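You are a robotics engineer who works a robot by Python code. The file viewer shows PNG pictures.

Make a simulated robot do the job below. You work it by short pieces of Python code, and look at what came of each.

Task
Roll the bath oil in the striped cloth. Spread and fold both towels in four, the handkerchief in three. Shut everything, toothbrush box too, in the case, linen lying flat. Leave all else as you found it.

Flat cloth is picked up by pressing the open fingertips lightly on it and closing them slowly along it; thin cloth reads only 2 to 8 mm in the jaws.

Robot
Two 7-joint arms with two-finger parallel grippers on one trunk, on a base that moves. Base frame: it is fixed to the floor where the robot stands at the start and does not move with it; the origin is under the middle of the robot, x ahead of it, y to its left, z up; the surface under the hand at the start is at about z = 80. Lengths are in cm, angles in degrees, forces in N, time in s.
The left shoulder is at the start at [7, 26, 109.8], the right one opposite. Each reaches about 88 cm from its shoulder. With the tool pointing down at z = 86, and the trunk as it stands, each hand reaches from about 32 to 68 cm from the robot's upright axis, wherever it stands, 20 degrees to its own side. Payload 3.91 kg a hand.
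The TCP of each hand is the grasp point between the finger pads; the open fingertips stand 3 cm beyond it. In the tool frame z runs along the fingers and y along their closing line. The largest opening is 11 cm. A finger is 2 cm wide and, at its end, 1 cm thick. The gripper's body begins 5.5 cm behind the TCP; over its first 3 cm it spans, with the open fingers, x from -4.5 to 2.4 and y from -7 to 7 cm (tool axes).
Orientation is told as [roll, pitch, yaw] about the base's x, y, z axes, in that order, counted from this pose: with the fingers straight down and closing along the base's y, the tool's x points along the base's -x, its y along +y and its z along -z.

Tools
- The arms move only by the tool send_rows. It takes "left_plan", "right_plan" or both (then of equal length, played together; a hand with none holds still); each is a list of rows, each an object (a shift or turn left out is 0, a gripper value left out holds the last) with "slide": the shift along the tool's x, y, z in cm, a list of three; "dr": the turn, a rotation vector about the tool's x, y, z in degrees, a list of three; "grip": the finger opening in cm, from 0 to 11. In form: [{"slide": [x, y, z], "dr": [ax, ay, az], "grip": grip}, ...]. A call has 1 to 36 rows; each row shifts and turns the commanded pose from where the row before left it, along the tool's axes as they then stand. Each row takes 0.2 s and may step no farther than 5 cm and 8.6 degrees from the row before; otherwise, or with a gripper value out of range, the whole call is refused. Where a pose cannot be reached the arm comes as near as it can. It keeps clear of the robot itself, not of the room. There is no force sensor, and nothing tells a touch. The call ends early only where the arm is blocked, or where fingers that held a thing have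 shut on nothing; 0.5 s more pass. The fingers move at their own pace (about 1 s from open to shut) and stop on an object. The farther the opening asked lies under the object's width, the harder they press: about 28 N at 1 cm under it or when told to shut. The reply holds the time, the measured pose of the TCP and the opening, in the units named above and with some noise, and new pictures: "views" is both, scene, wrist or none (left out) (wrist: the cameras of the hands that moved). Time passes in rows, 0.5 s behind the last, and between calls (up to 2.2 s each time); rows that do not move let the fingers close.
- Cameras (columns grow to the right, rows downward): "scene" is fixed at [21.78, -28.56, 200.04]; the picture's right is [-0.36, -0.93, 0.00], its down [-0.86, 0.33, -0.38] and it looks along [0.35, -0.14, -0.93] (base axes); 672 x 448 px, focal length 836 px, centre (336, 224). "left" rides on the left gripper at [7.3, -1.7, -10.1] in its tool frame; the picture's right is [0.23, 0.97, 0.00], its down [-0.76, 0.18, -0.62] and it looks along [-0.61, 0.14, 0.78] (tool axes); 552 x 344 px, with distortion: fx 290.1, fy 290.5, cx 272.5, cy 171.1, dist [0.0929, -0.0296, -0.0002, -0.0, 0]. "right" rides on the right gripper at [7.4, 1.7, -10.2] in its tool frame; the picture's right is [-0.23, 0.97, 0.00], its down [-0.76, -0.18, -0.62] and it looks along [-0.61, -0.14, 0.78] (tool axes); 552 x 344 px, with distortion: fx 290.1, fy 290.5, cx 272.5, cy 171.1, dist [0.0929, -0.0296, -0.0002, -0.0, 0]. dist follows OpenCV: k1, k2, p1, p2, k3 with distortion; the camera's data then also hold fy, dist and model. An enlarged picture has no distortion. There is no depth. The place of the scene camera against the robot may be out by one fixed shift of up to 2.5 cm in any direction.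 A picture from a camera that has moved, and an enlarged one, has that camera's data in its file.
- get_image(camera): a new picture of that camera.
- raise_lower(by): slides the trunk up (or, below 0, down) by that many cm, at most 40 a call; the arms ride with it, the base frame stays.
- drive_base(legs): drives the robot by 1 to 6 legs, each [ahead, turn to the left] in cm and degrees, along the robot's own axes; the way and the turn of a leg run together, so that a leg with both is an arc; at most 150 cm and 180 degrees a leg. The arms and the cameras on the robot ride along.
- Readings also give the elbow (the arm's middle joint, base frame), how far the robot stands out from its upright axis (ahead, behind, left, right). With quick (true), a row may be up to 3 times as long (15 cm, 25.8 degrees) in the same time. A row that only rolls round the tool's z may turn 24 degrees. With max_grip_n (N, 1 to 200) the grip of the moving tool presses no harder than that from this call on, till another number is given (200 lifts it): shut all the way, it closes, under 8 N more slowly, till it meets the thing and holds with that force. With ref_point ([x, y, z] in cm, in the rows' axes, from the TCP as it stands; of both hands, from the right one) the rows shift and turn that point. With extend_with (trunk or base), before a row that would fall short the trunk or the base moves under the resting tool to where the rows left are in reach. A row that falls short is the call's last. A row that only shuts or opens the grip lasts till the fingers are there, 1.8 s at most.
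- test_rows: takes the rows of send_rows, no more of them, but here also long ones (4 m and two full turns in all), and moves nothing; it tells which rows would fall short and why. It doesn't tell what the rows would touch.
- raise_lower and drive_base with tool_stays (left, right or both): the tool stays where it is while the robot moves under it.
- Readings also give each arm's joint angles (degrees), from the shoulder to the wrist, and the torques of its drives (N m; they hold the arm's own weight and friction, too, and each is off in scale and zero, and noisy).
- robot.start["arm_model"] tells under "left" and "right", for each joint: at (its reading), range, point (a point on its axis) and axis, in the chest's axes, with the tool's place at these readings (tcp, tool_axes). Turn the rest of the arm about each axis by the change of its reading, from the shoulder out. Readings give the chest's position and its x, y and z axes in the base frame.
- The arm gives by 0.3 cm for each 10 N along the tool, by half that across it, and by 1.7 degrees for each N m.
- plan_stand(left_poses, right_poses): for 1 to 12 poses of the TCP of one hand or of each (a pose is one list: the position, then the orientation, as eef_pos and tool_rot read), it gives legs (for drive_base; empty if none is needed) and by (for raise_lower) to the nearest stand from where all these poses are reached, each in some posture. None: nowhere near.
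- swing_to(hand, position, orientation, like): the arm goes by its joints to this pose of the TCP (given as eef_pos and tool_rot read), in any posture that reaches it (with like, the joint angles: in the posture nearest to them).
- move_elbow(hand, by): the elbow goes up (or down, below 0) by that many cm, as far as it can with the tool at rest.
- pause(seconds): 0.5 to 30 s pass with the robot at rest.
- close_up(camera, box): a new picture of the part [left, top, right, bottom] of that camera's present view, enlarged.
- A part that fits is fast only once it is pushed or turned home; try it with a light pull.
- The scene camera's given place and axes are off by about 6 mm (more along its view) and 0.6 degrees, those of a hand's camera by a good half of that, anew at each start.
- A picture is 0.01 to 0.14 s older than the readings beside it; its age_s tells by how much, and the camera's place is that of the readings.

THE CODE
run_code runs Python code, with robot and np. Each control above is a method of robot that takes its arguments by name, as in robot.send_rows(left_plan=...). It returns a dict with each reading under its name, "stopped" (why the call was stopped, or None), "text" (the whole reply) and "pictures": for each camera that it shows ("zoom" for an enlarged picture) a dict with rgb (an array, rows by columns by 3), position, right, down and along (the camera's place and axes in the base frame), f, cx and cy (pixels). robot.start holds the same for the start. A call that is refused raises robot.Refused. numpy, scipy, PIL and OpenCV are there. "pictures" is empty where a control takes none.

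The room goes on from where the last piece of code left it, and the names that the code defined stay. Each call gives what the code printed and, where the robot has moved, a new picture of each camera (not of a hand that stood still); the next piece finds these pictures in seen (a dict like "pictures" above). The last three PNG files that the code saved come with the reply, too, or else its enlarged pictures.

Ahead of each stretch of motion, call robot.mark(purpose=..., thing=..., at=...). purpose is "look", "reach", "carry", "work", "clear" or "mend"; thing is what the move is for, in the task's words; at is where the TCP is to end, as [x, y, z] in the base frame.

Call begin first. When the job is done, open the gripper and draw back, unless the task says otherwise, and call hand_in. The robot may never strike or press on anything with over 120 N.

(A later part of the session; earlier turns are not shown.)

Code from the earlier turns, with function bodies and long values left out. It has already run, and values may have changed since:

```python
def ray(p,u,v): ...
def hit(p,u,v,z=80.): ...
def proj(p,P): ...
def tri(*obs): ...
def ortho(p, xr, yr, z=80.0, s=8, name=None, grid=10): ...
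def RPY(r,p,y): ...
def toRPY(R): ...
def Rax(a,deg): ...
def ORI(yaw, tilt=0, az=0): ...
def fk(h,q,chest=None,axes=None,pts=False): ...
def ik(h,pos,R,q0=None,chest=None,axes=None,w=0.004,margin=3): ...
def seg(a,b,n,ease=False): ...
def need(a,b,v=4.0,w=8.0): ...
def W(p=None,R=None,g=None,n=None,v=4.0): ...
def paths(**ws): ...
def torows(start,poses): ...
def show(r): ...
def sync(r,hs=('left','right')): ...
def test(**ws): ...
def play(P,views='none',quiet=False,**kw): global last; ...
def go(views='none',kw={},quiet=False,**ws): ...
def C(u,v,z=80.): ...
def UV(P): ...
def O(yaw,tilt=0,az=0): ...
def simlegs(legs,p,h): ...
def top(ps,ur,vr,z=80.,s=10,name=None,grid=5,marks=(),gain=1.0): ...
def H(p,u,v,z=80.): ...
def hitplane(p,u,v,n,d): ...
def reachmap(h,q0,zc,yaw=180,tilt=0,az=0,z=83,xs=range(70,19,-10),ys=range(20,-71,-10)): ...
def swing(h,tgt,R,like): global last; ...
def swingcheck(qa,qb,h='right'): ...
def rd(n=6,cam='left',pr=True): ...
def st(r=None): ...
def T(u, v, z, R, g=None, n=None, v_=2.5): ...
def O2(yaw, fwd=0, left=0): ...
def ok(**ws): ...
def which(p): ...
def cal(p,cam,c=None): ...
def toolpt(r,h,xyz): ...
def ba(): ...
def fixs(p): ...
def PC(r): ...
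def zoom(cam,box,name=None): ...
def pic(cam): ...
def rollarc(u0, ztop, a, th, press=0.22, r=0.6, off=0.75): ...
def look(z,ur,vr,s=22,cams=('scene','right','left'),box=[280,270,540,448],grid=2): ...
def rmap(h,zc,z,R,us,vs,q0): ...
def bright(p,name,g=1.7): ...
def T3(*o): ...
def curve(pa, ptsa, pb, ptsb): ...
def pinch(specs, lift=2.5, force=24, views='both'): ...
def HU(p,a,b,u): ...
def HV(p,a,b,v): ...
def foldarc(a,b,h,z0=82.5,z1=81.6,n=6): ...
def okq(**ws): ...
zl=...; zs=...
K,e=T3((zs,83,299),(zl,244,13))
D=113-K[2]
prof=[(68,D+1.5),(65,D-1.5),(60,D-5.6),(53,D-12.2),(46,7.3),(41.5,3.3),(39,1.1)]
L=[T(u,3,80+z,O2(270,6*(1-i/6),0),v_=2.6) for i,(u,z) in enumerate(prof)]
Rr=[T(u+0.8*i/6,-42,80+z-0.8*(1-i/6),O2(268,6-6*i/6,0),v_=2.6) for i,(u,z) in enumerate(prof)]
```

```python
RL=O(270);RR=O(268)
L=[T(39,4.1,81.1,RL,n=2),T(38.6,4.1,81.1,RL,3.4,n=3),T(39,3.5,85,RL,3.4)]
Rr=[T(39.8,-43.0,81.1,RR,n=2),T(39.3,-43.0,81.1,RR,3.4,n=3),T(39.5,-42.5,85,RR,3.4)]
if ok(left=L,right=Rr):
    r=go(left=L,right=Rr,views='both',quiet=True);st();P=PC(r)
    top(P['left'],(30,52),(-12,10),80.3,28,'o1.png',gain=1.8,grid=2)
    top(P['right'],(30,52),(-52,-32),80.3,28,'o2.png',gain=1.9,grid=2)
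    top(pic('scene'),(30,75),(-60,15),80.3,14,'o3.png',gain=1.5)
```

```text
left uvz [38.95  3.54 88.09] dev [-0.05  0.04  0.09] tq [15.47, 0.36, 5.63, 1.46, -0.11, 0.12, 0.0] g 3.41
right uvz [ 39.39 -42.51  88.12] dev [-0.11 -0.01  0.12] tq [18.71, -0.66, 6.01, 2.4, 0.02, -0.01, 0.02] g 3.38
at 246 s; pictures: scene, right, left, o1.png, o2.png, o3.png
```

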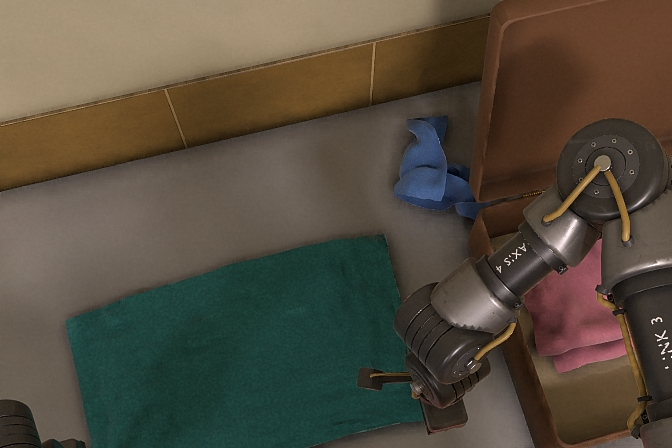

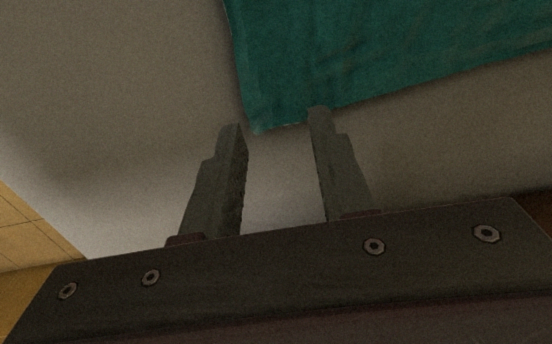

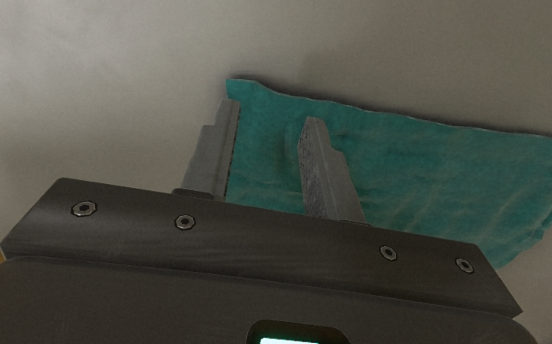

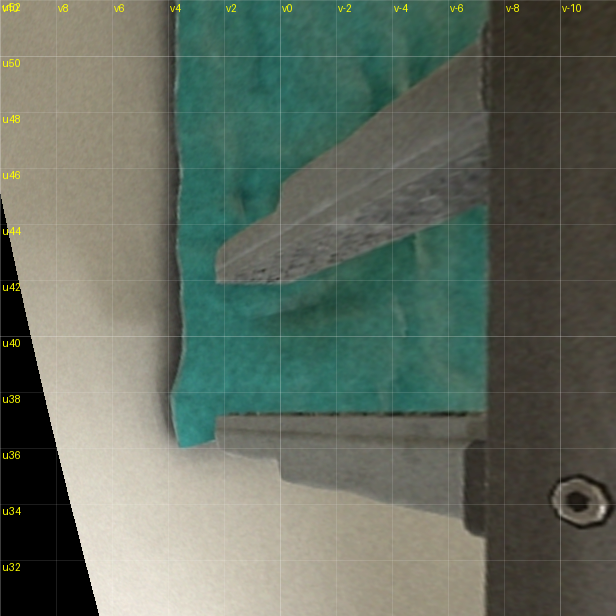

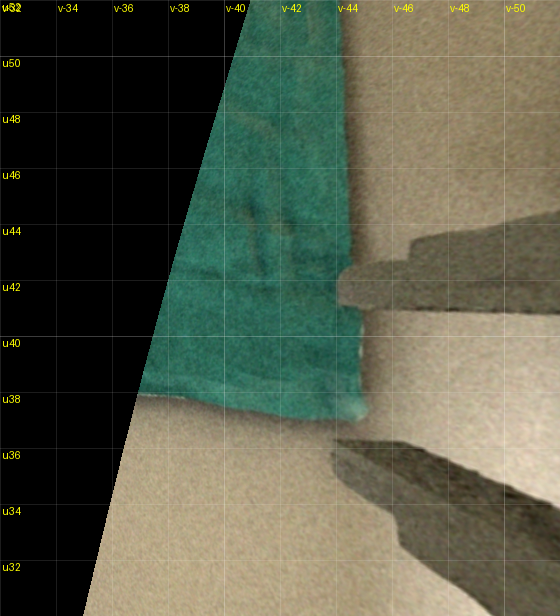

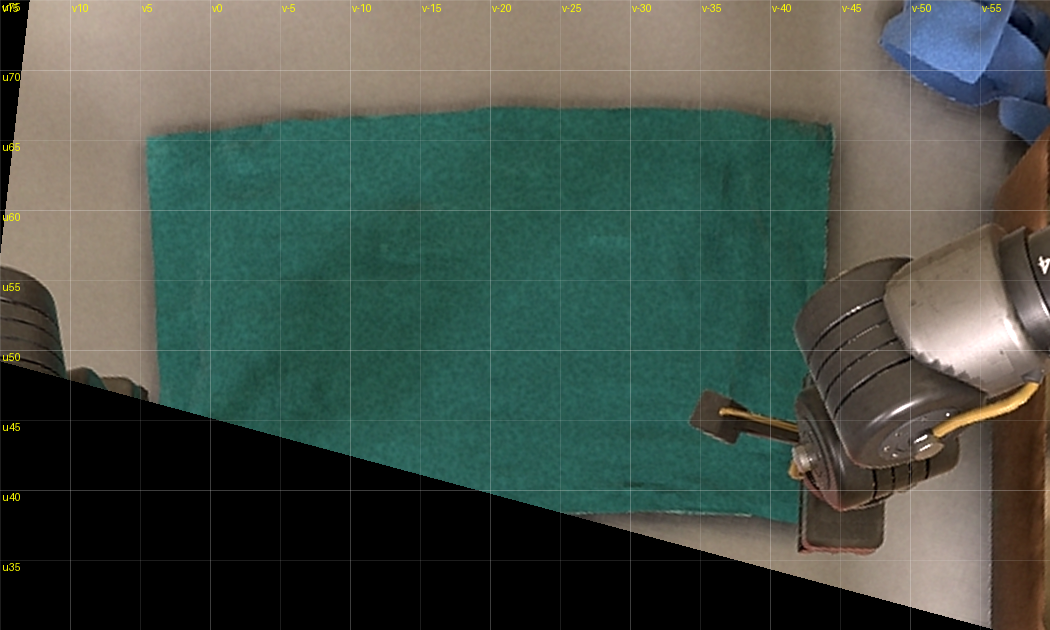

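```python
r=pinch({'left':(38.45,2.1,80.05,O(270),3.4,1.5,0),'right':(39.4,-43.3,80.05,O(269),3.4,1.5,0)},lift=2.0,force=28,views='scene')
P=PC(r);zs=zoom('scene',[40,200,420,448]);top(zs,(55,72),(-50,10),80.3,18,'o1.png',gain=1.5,grid=2)
```

```text
left uvz [38.47  2.08 83.34] dev [ 0.02 -0.02  0.29] tq [14.14, 0.72, 4.06, 2.05, 0.03, 0.2, 0.07] g 3.41
right uvz [ 39.26 -43.31  83.31] dev [-0.14 -0.01  0.26] tq [17.45, 0.02, 5.16, 2.36, 0.1, -0.29, 0.02] g 3.38
left uvz [39.99  2.09 85.15] dev [ 0.04 -0.01  0.1 ] tq [16.65, 1.56, 5.3, 2.07, -0.34, 0.12, -0.01] g 0.37
right uvz [ 40.8  -43.27  85.14] dev [-0.1   0.03  0.09] tq [19.15, -0.77, 6.09, 2.87, -0.14, 0.16, -0.05] g 0.43
at 249 s; pictures: scene, right, left, o1.png
```

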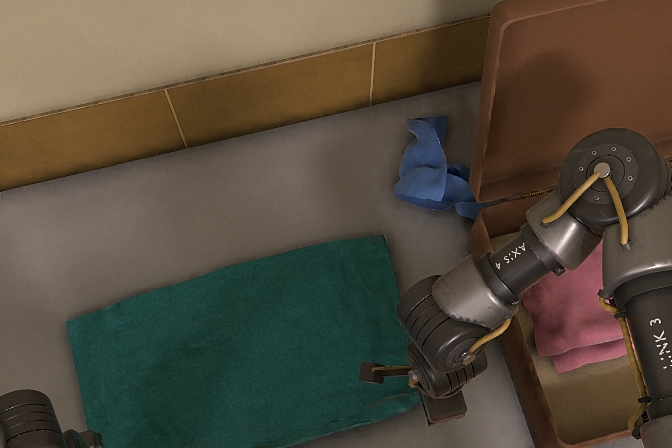

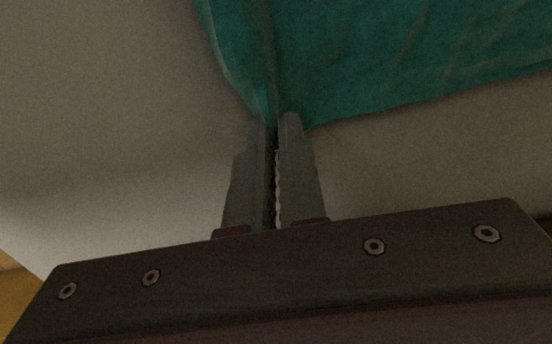

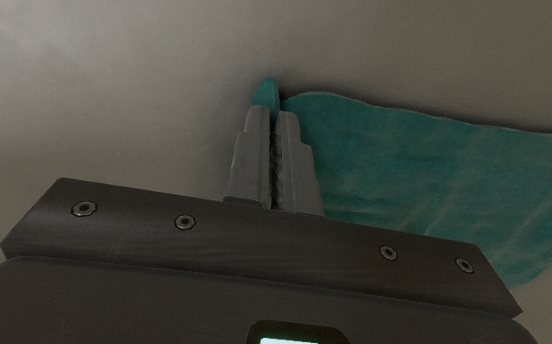

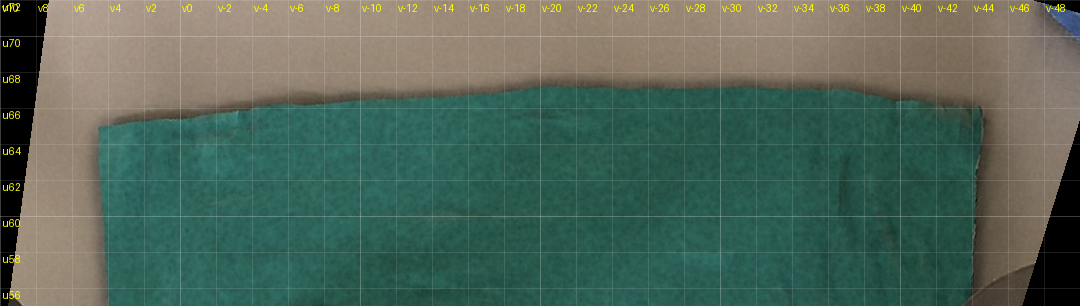

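```python
robot.mark(purpose='work',thing='teal towel',at=list(C(62,2.8,85)))
L=[T(u,v,z,O2(270,-14*s,0),v_=2.8) for u,v,z,s in foldarc((40,2.1),(62.0,2.8),9.6,82,81.9)]
Rr=[T(u,v,z,O2(269,-14*s,0),v_=2.8) for u,v,z,s in foldarc((40.9,-43.3),(62.9,-42.8),9.6,82,81.9)]
if ok(left=L,right=Rr):
    r=go(left=L,right=Rr,views='both',quiet=True);st();P=PC(r)
    top(P['scene'],(40,75),(-60,15),80.6,14,'o1.png',gain=1.6)
```

```text
left uvz [62.7   2.75 84.95] dev [-0.02 -0.05  0.14] tq [26.51, 1.28, 3.9, -2.49, -0.49, -0.03, 0.04] g 0.37
right uvz [ 63.54 -42.7   84.89] dev [-0.09  0.1   0.08] tq [25.66, -0.02, 3.51, -1.18, -0.29, 0.11, 0.11] g 0.43
at 252 s; pictures: scene, right, left, o1.png
```

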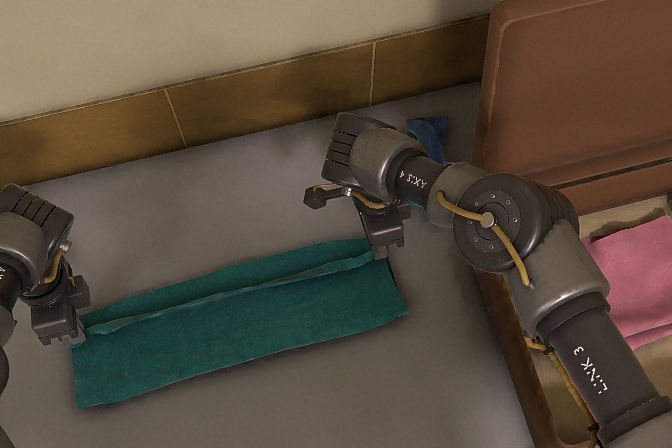

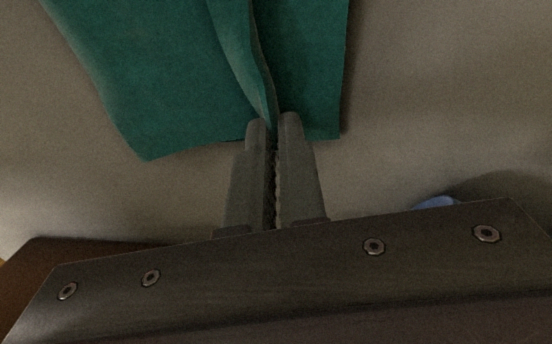

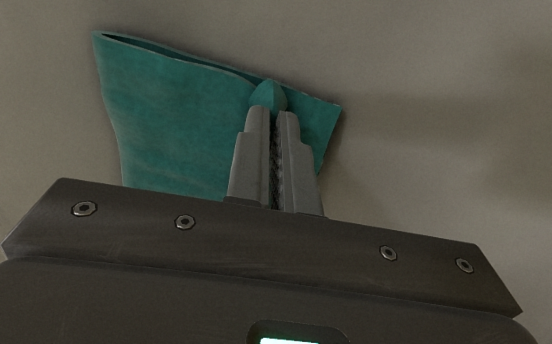

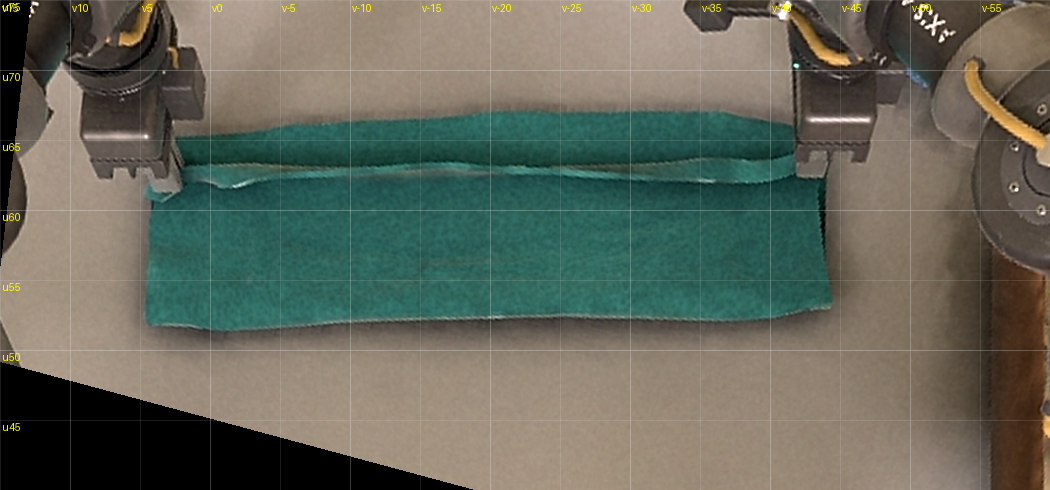

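```python
L=[T(61.4,2.8,81.8,O2(270,-14,0)),T(62.0,2.8,81.9,O2(270,-10,0),1.8,n=2),T(64.2,2.8,82.2,O2(270,-3,0),2.6,n=2),T(65,3,83.5,O(270),2.6),T(62,8,92,O(262),3.4)]
Rr=[T(62.0,-42.8,81.8,O2(269,-14,0)),T(62.6,-42.8,81.9,O2(269,-10,0),1.8,n=2),T(64.8,-42.8,82.2,O2(269,-3,0),2.6,n=2),T(65.5,-42.5,83.5,O(269),2.6),T(62,-38,90,O(240),4.5)]
if ok(left=L,right=Rr):
    r=go(left=L,right=Rr,views='both',quiet=True);st();P=PC(r)
    top(pic('scene'),(40,75),(-60,15),80.6,14,'o1.png',gain=1.6)
    top(P['right'],(46,72),(-52,-26),80.6,24,'o2.png',gain=1.9,grid=2)
    top(P['left'],(46,72),(-14,12),80.6,24,'o3.png',gain=1.9,grid=2)
```

```text
left uvz [61.93  8.04 95.12] dev [-0.07  0.04  0.12] tq [23.13, -1.78, 6.39, -1.96, -0.18, 0.02, 0.04] g 3.35
right uvz [ 61.88 -37.98  93.17] dev [-0.12  0.02  0.17] tq [24.71, -0.26, 6.78, -0.07, 0.12, 0.01, 0.0] g 4.5
at 255 s; pictures: scene, right, left, o1.png, o2.png, o3.png
```

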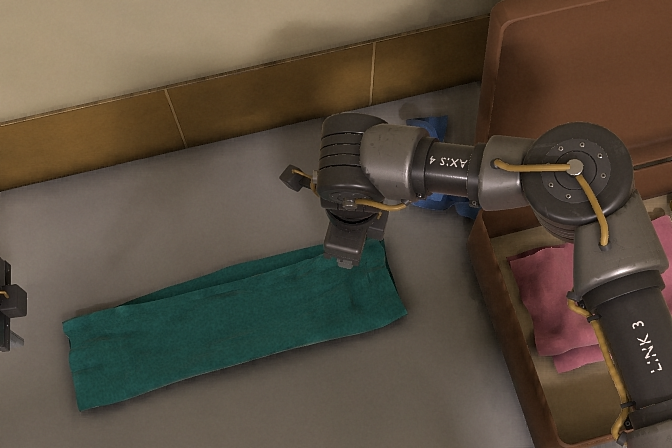

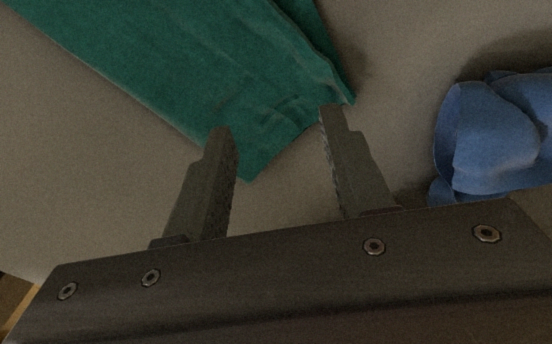

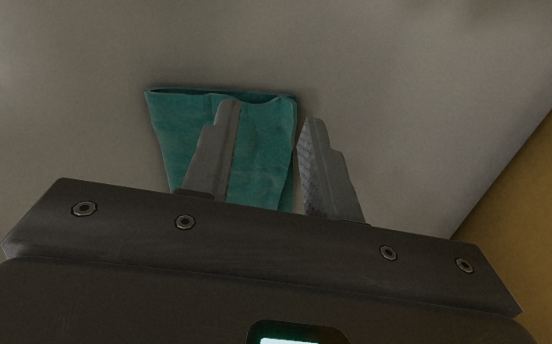

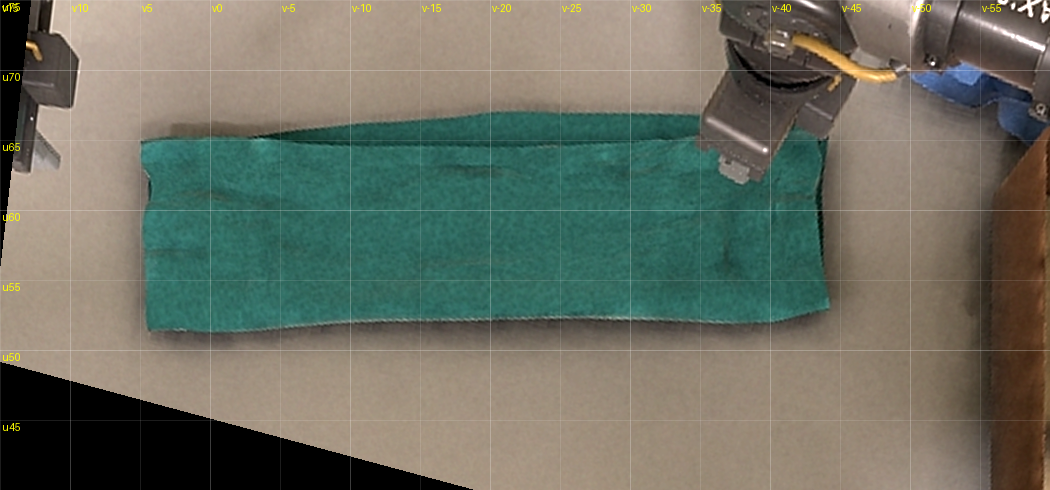

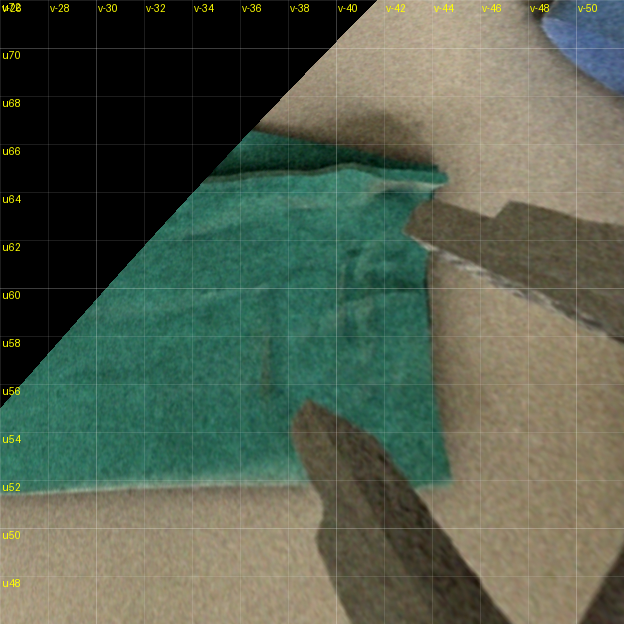

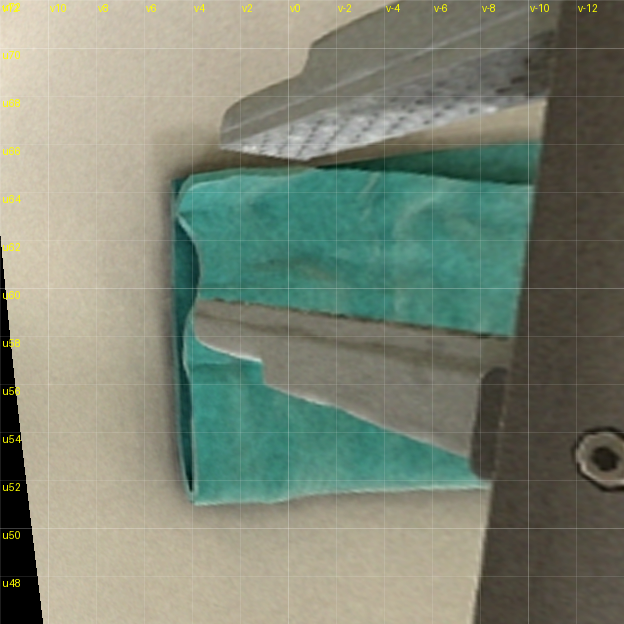

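```python
robot.mark(purpose='work',thing='teal towel',at=list(C(59,-19.75,108)))
Rr=[T(59,-22,85,O(190),5.6)]
if ok(right=Rr):
    go(right=Rr,left=[W(C(58,10,98),O(258,35,-95))],quiet=True)
    r=pinch({'right':(59,-19.75,80.25,O(180),5.6,0,0)},lift=6,force=28)
```

```text
rows 19 right hand would fall short: row 2, 4 (row 2: joint 2 at its end (1 is at the shoulder); short by 0.6 cm and 1.0 degrees; another posture of the arm reaches the last pose; with extend_with the robot looks for a place from which the rows are in reach)
at 258 s; pictures: scene, right, left
```

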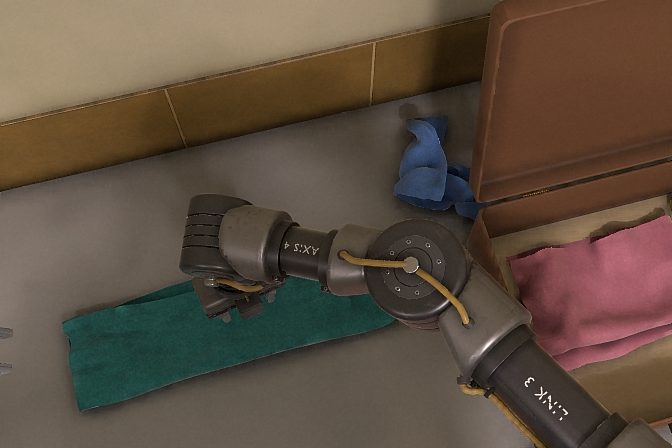

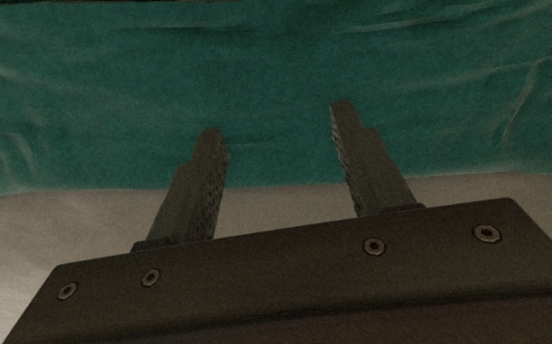

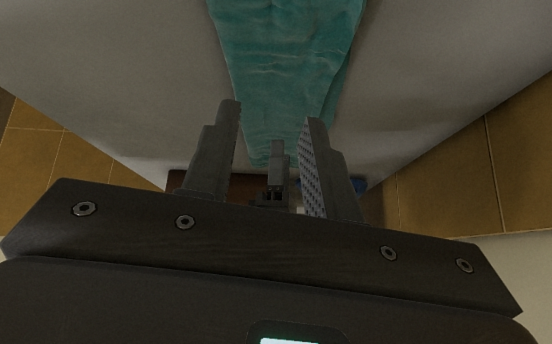

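```python
Rm=O2(180,9,0)
r=pinch({'right':(59.2,-19.75,80.35,Rm,5.6,0,0)},lift=6,force=28)
```

```text
left uvz [57.81 10.15 98.15] dev [-0.19  0.15  0.15] tq [19.44, -1.82, 7.17, -1.06, 0.47, 0.52, -0.02] g 3.35
right uvz [ 58.58 -19.7   83.73] dev [-0.15  0.05  0.42] tq [19.05, -2.91, 4.4, 1.61, 0.13, 0.11, 0.08] g 5.58
left uvz [57.86 10.16 98.13] dev [-0.14  0.16  0.13] tq [19.72, -1.4, 7.31, -1.05, 0.4, 0.52, 0.04] g 3.35
right uvz [ 58.49 -19.75  89.5 ] dev [-0.24  0.    0.19] tq [23.1, -1.23, 6.55, 0.87, 0.09, -0.21, 0.07] g 0.87
at 264 s; pictures: scene, right
```

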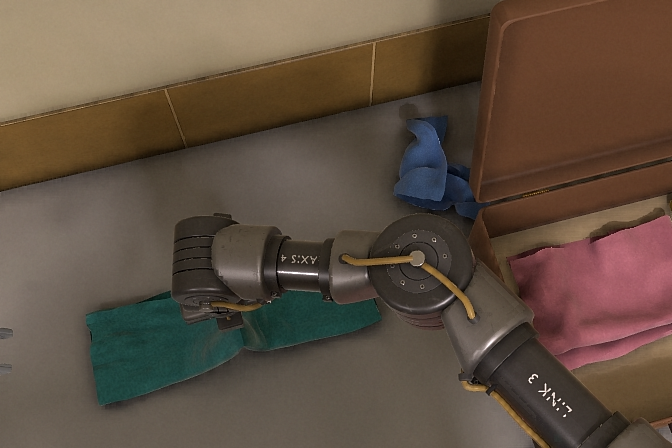

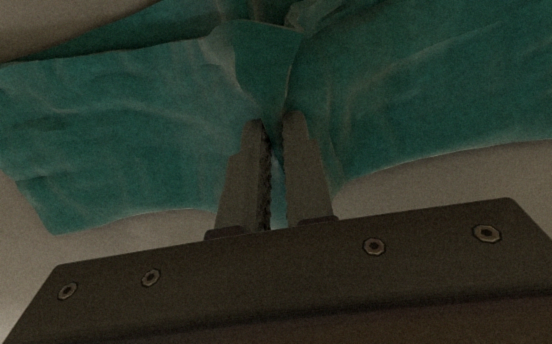

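```python
Rr=[T(58.5,-20,97,Rm,v_=2.4),T(57,-21,107.5,Rm,v_=2.2)]
if ok(right=Rr):
    r=go(right=Rr,views='both',quiet=True);st()
    zl=zoom('left',[140,20,410,190]);bright(zl,'z1.png',1.7)
    zs=zoom('scene',[130,230,380,400]);bright(zs,'z2.png',1.6)
```

```text
left uvz [57.84 10.14 98.13] dev [-0.16  0.14  0.13] tq [20.45, -1.26, 7.19, -0.9, 0.42, 0.53, 0.02] g 3.35
right uvz [ 56.26 -21.02 110.65] dev [-0.27 -0.02  0.19] tq [21.12, 4.96, 6.12, -2.37, 0.03, -0.37, 0.04] g 0.87
at 268 s; pictures: scene, right, z1.png, z2.png
```

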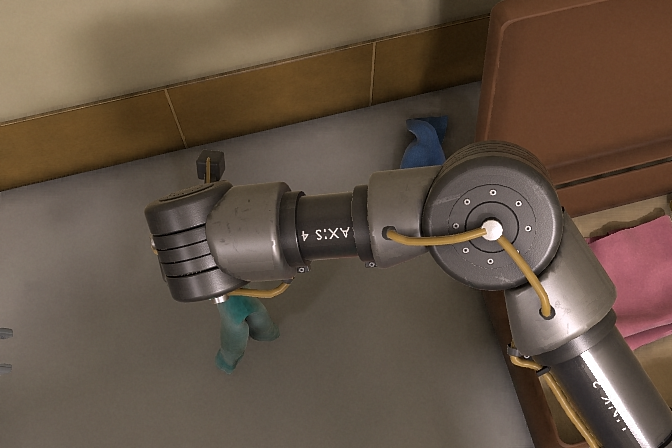

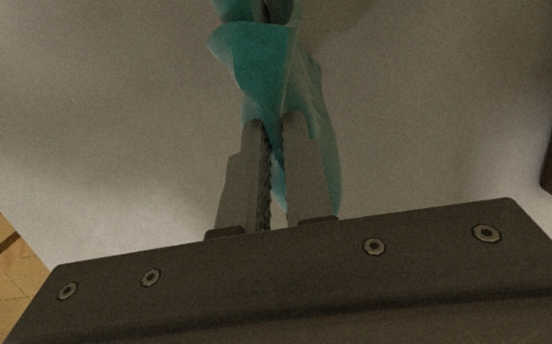

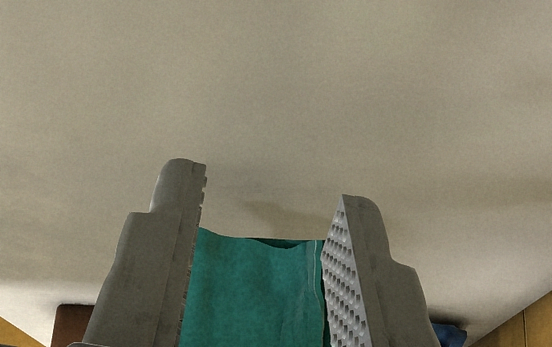

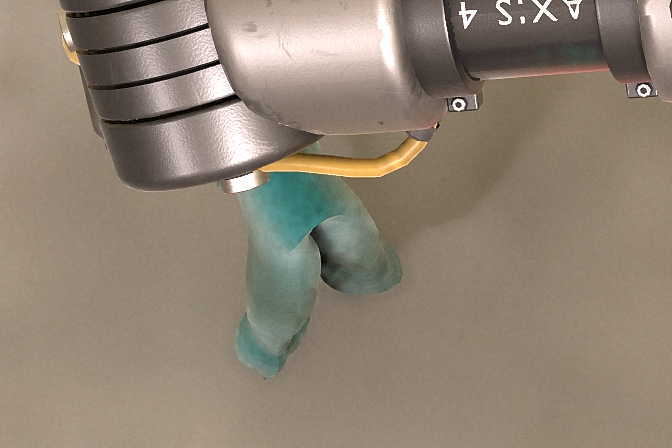

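```python
print([HV(zl,*x,-19).tolist() for x in[(200,228),(250,238),(320,239)]],[HU(zs,*x,50).tolist() for x in[(268,379),(400,280)]])
robot.mark(purpose='carry',thing='teal towel',at=list(C(49.5,-64.5,87)))
Rr=[T(53,-36,115,Rm,v_=3.5),T(50,-52,118.5,Rm,v_=3.5),T(49.5,-66,117.5,Rm,v_=3.5),T(49.5,-84,112,Rm,v_=3.2),T(49.5,-91.5,109.5,Rm,v_=1.8),W(n=2)]
prof=[(-89.5,106.8),(-86,104.3),(-80,98.8),(-73,91.8),(-68,86.8),(-64.6,84.0)]
R2=[T(49.5,v,z,Rm,v_=2.4) for i,(v,z) in enumerate(prof)]
print(ok(right=Rr),ok(right=[T(50,-52,118.5,Rm,v_=4.9),T(49.5,-91.5,109.5,Rm,v_=4.9)]+R2))
```

```text
[[52.0, -19.0, 84.0], [55.8, -19.0, 84.6], [61.0, -19.0, 84.4]] [[50.0, -17.4, 85.2], [50.0, -25.3, 97.9]]
True True
at 268 s; pictures: scene
```

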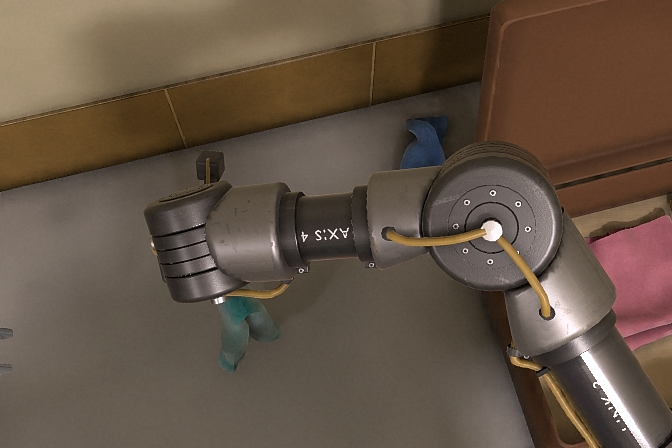

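```python
r=go(right=Rr+R2,views='both',quiet=True);st();P=PC(r)
top(P['right'],(28,62),(-100,-55),83,18,'o1.png',gain=1.9,grid=2)
```

```text
left uvz [57.91 10.16 98.09] dev [-0.09  0.16  0.09] tq [19.79, -1.53, 7.23, -1.25, 0.44, 0.65, -0.02] g 3.35
right uvz [ 48.84 -64.6   87.16] dev [-0.19  0.    0.2 ] tq [16.98, -0.16, 6.73, 2.38, 0.56, 0.08, 0.01] g 0.9
at 279 s; pictures: scene, right, o1.png
```

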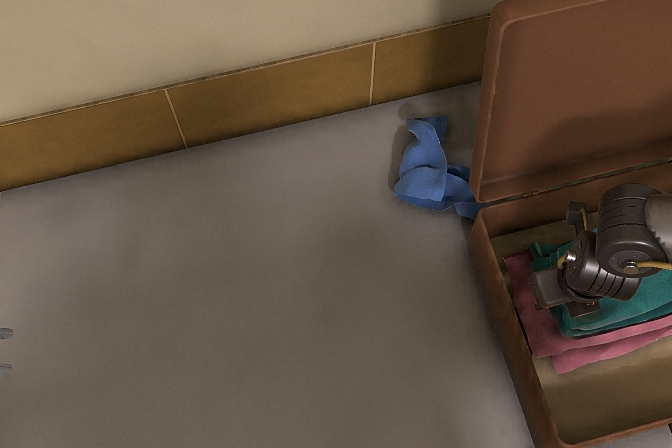

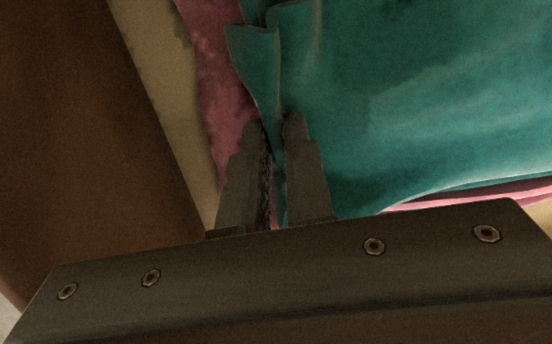

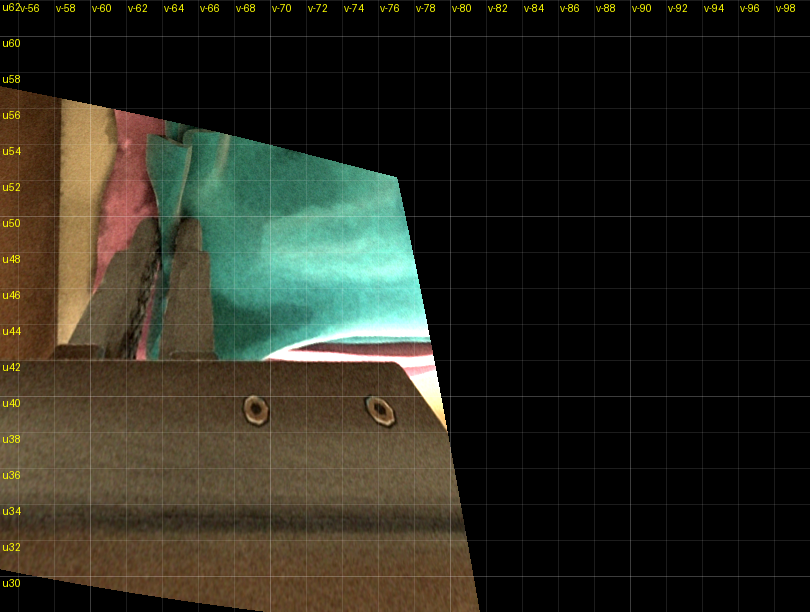

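```python
robot.mark(purpose='clear',thing='teal towel',at=list(C(50,-68,101)))
Rr=[T(49.5,-64.3,84.2,Rm,2.8,n=2),T(49.3,-64.3,88,Rm,2.8),T(52,-69,99,O2(180,18,-5),3.4)]
if ok(right=Rr):
    r=go(right=Rr,views='both',quiet=True);st();P=PC(r)
    top(P['right'],(28,62),(-100,-55),83,20,'o1.png',gain=1.9,grid=2)
```

```text
left uvz [57.91 10.14 98.09] dev [-0.09  0.14  0.09] tq [20.22, -1.37, 7.16, -1.33, 0.38, 0.59, 0.01] g 3.35
right uvz [ 50.86 -68.75 102.03] dev [-0.21 -0.    0.19] tq [14.77, -5.37, 7.15, -0.08, 0.19, -0.4, 0.12] g 3.38
at 281 s; pictures: scene, right, o1.png
```

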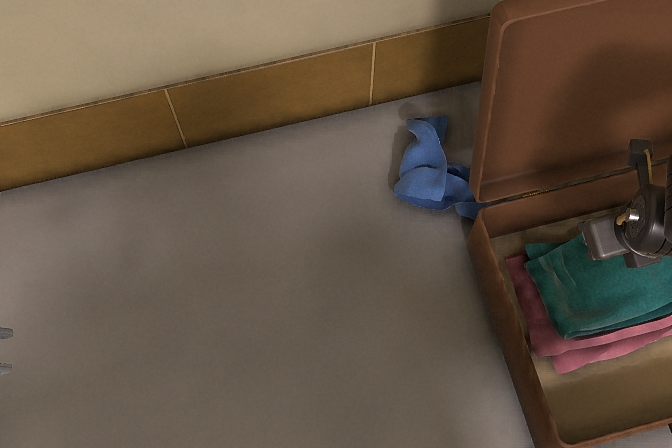

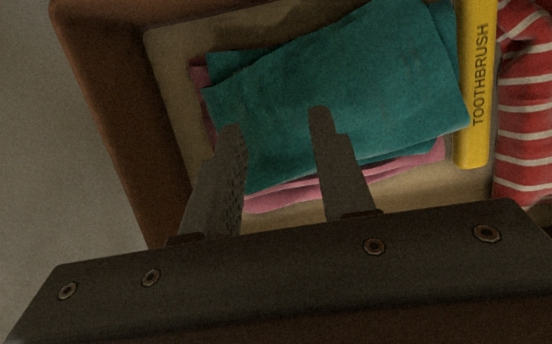

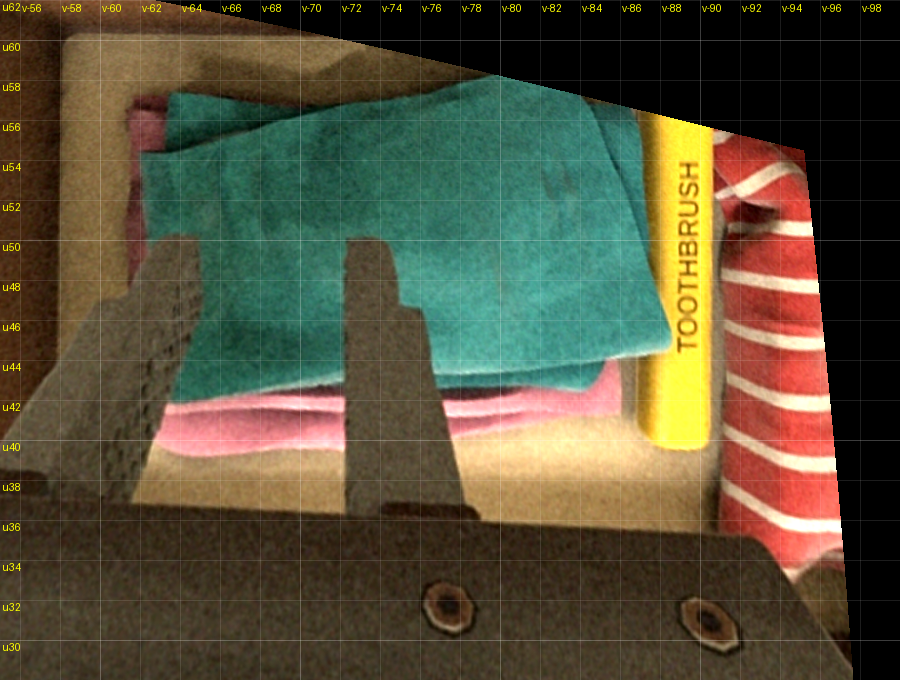

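```python
P13=P
zr=zoom('right',[330,0,552,190]);bright(zr,'z1.png',1.9)
zs=zoom('scene',[490,200,672,390]);bright(zs,'z2.png',1.6)
zh=zoom('scene',[375,105,505,230]);bright(zh,'z3.png',1.7)
```

```text
at 281 s; pictures: z1.png, z2.png, z3.png
```

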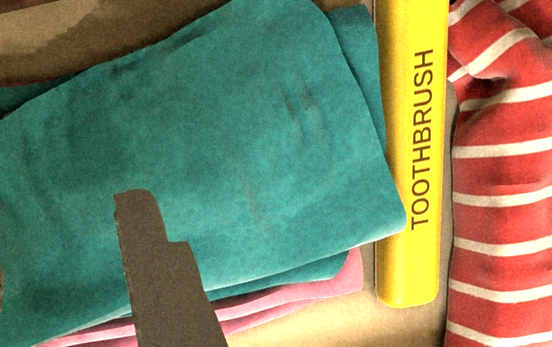

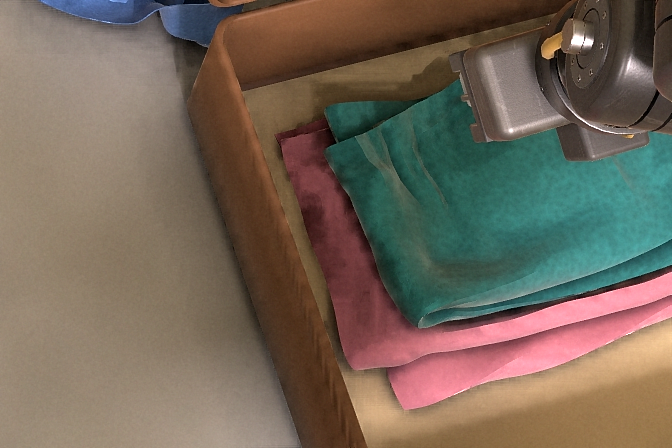

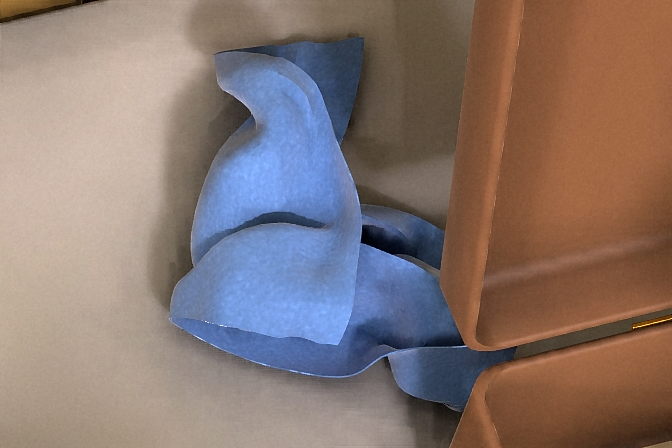

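```python
robot.mark(purpose='reach',thing='handkerchief',at=list(C(72,-48,86)))
Rh=O2(255,10,-22)
Rr=[T(54,-52,97,O2(205,15,-10),3.4),T(64,-44,92,Rh,3.4),T(70.5,-47.5,88,Rh,3.4)]
if ok(right=Rr):
    r=go(right=Rr,views='both');P=PC(r)
    zr=zoom('right',[150,20,470,220]);bright(zr,'z1.png',2.0)
    zs=zoom('scene',[490,200,672,390]);top(zs,(34,62),(-92,-56),84,22,'o2.png',gain=1.6,grid=2)
```

```text
left [58.62, 3.92, 98.12] [5.1, -34.5, -109.7] grip 3.35 dev [-0.11  0.14  0.12] 0.3 q [97.4, 54.6, -114.2, 78.5, -58.8, 40.2, 17.8] elb [37.2, 22.2, 127.5]
right [64.49, -53.49, 91.0] [15.3, -18.7, -111.8] grip 3.38 dev [-0.16  0.08  0.26] 0.2 q [94.0, -4.9, -134.9, 54.8, -68.9, 9.3, -104.1] elb [43.1, -54.5, 126.0]
t 285.7 base [0.91, -30.15, -5.6] chest [0.78, -29.64, 125.62] stopped None
at 286 s; pictures: scene, right, z1.png, o2.png
```

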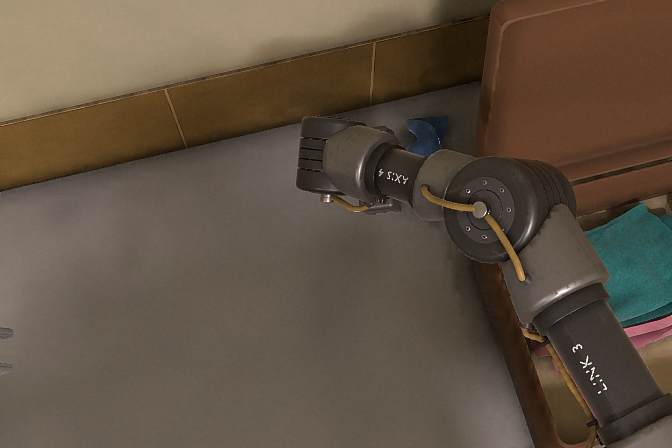

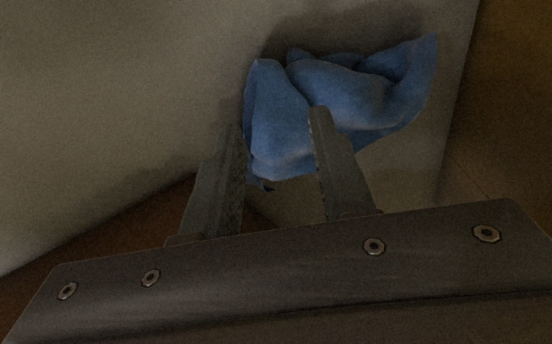

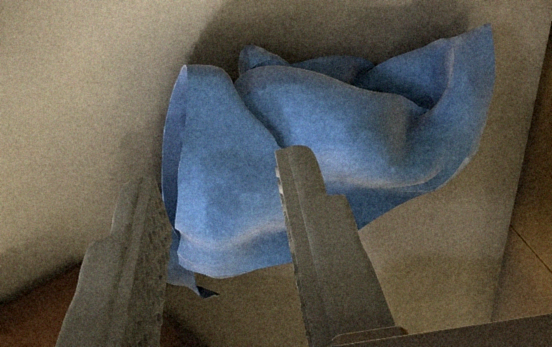

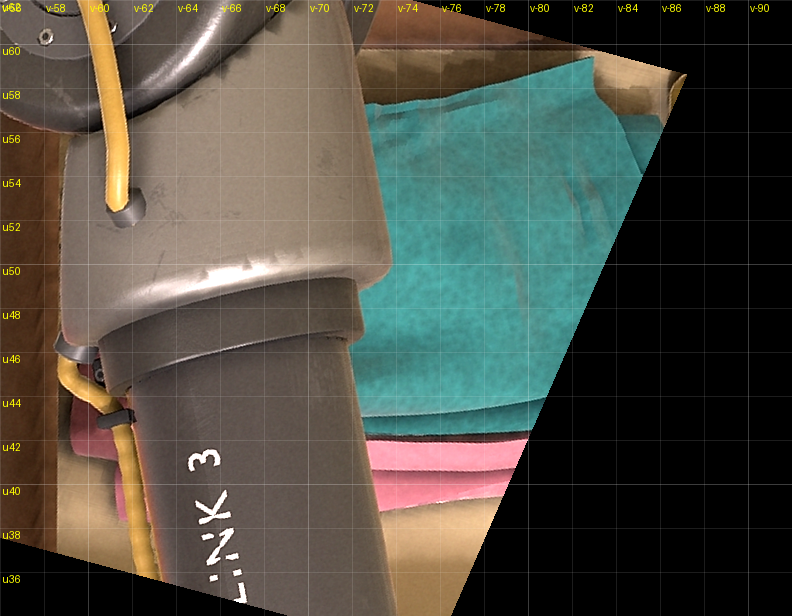

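```python
print('fold',T3((zh,171,319),(zr,185,66)))
for b in[(177,232),(180,262),(205,277)]:print('H1',b,T3((zh,341,345),(zr,*b)))
print('far fold',T3((zh,216,55),(zr,489,25)))
print('top hem');curve(zh,[(210,322),(250,330),(300,337)],zr,[(186,70),(181,150),(175,225),(178,260)])
print('low hem');curve(zh,[(210,345),(270,367),(330,376)],zr,[(182,70),(165,120),(161,180),(172,228)])
z2=zoom('right',[225,130,345,205]);bright(z2,'z1.png',2.4)
```

```text
fold (array([ 71.07, -47.44,  82.44]), [0.04, 0.04])
H1 (177, 232) (array([ 67.3 , -53.6 ,  83.97]), [0.2, 0.2])
H1 (180, 262) (array([ 66.86, -53.33,  85.54]), [0.02, 0.02])
H1 (205, 277) (array([ 67.1 , -53.46,  86.33]), [0.56, 0.56])
far fold (array([ 82.52, -52.96,  82.83]), [0.11, 0.11])
top hem
(210, 322) [ 69.41 -48.47  85.24] [0.0, 0.0]
(250, 330) [ 68.29 -49.79  86.09] [0.0, 0.0]
(300, 337) [ 67.33 -51.61  86.4 ] [0.0, 0.0]
low hem
(210, 345) [ 69.45 -48.7   82.68] [0.03, 0.03]
(270, 367) [ 69.47 -51.79  78.26] [0.0, 0.0]
(330, 376) [ 67.25 -53.49  81.26] [0.01, 0.01]
at 286 s; pictures: z1.png
```

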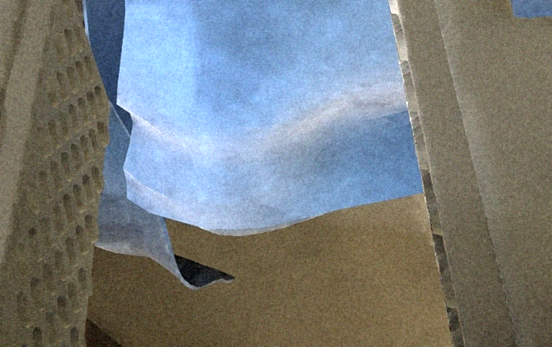

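```python
Rh=O(243,45,-27);zt_=UV(Rh[:,2]);tg=np.array([69.1,-52.3,84.9])
pre=tg-5.5*zt_;print(pre)
Rr=[T(66.5,-48,90,O(249,35,-40),4),T(*pre,Rh,4),T(*(tg-2.5*zt_),Rh,4)]
if ok(right=Rr+[T(*tg,Rh,4)]):
    r=go(right=Rr,views='both')
    zr=zoom('right',[150,20,420,190]);bright(zr,'z1.png',2.2)
```

```text
[ 65.63479785 -50.53439131  88.7890873 ]
left [58.6, 3.87, 98.13] [5.0, -34.5, -109.6] grip 3.35 dev [-0.13  0.09  0.13] 0.2 q [98.5, 54.4, -116.2, 78.8, -57.4, 40.9, 18.6] elb [37.3, 22.2, 127.8]
right [59.63, -57.25, 89.03] [44.9, 0.0, -122.9] grip 4.09 dev [-0.26 -0.03  0.24] 0.2 q [92.5, 9.3, -131.8, 94.1, -68.3, -41.4, -61.4] elb [42.4, -63.8, 125.2]
t 287.6 base [0.91, -30.15, -5.7] chest [0.75, -29.71, 125.57] stopped None
at 288 s; pictures: scene, right, z1.png
```

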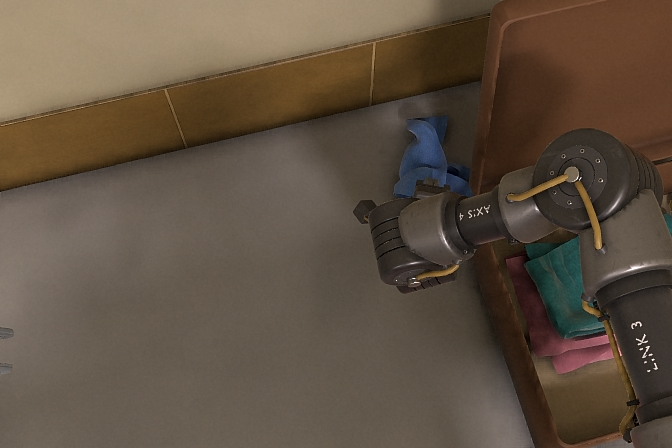

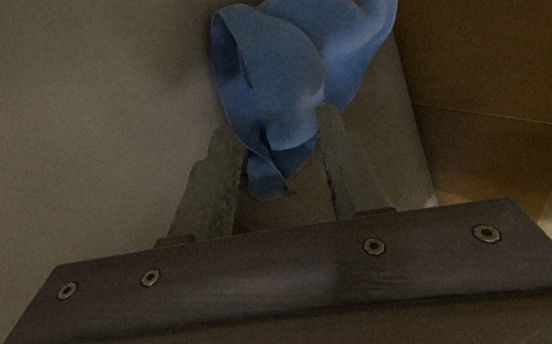

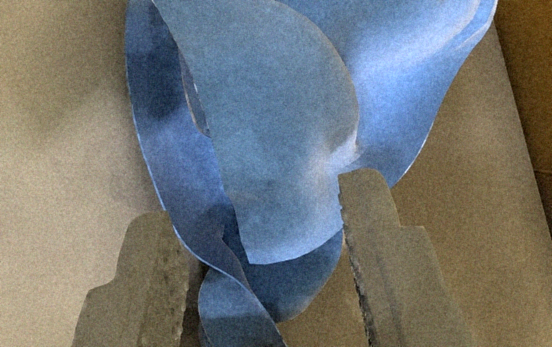

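```python
print(T3((zh,341,345),(zr,248,263)))
Rr=[T(*(tg+np.array([0.1,-0.3,0])),Rh,4,v_=1.5),W(g=0),T(67.5,-49,88,Rh,v_=2)]
if ok(right=Rr):
    r=go(right=Rr,views='both',quiet=True,kw=dict(max_grip_n=26));st()
```

```text
(array([ 66.84, -53.34,  85.53]), [0.04, 0.04])
left uvz [57.87 10.12 98.13] dev [-0.13  0.12  0.13] tq [19.86, -1.76, 7.27, -1.18, 0.48, 0.52, 0.03] g 3.35
right uvz [ 65.45 -48.03  90.37] dev [-0.16  0.01  0.25] tq [22.8, 0.03, 5.77, 0.19, -0.47, -0.76, -0.06] g 0.19
at 291 s; pictures: scene, right
```

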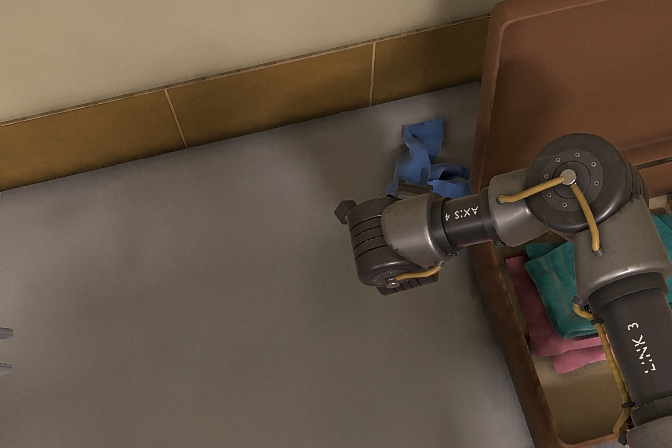

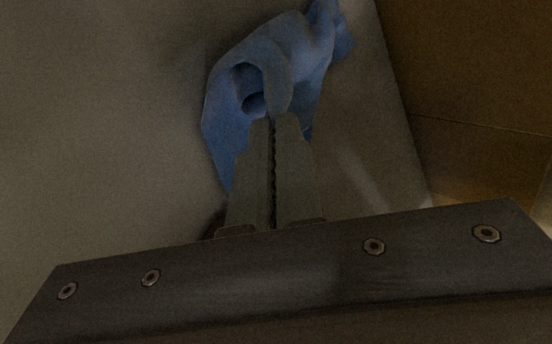

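```python
robot.mark(purpose='work',thing='handkerchief',at=list(C(58,-27,115)))
Rr=[T(67,-38,93,O(250,35,-15),v_=3),T(63,-29,103,O(260,20,0),v_=3),T(60,-26,113,O(265,10,0),v_=3)]
L=[W(),W(C(58,5,101),O(265,38,-92)),W(C(58,2,103),O(268,40,-90))]
if ok(right=Rr,left=L):
    r=go(right=Rr,left=L,views='both',quiet=True);st();P=PC(r)
    zl=zoom('left',[140,20,410,210]);bright(zl,'z1.png',1.7)
    zs=zoom('scene',[150,170,400,340]);bright(zs,'z2.png',1.6)
    zr=zoom('right',[130,0,400,170]);bright(zr,'z3.png',1.7)
```

```text
left uvz [ 57.93   2.   103.19] dev [-0.07 -0.    0.19] tq [19.16, -1.56, 8.43, -0.68, 0.86, 0.43, 0.06] g 3.35
right uvz [ 59.18 -26.04 116.13] dev [-0.3  -0.04  0.18] tq [20.92, 5.22, 5.56, -2.57, 0.11, -0.19, 0.04] g 0.19
at 295 s; pictures: scene, right, left, z1.png, z2.png, z3.png
```

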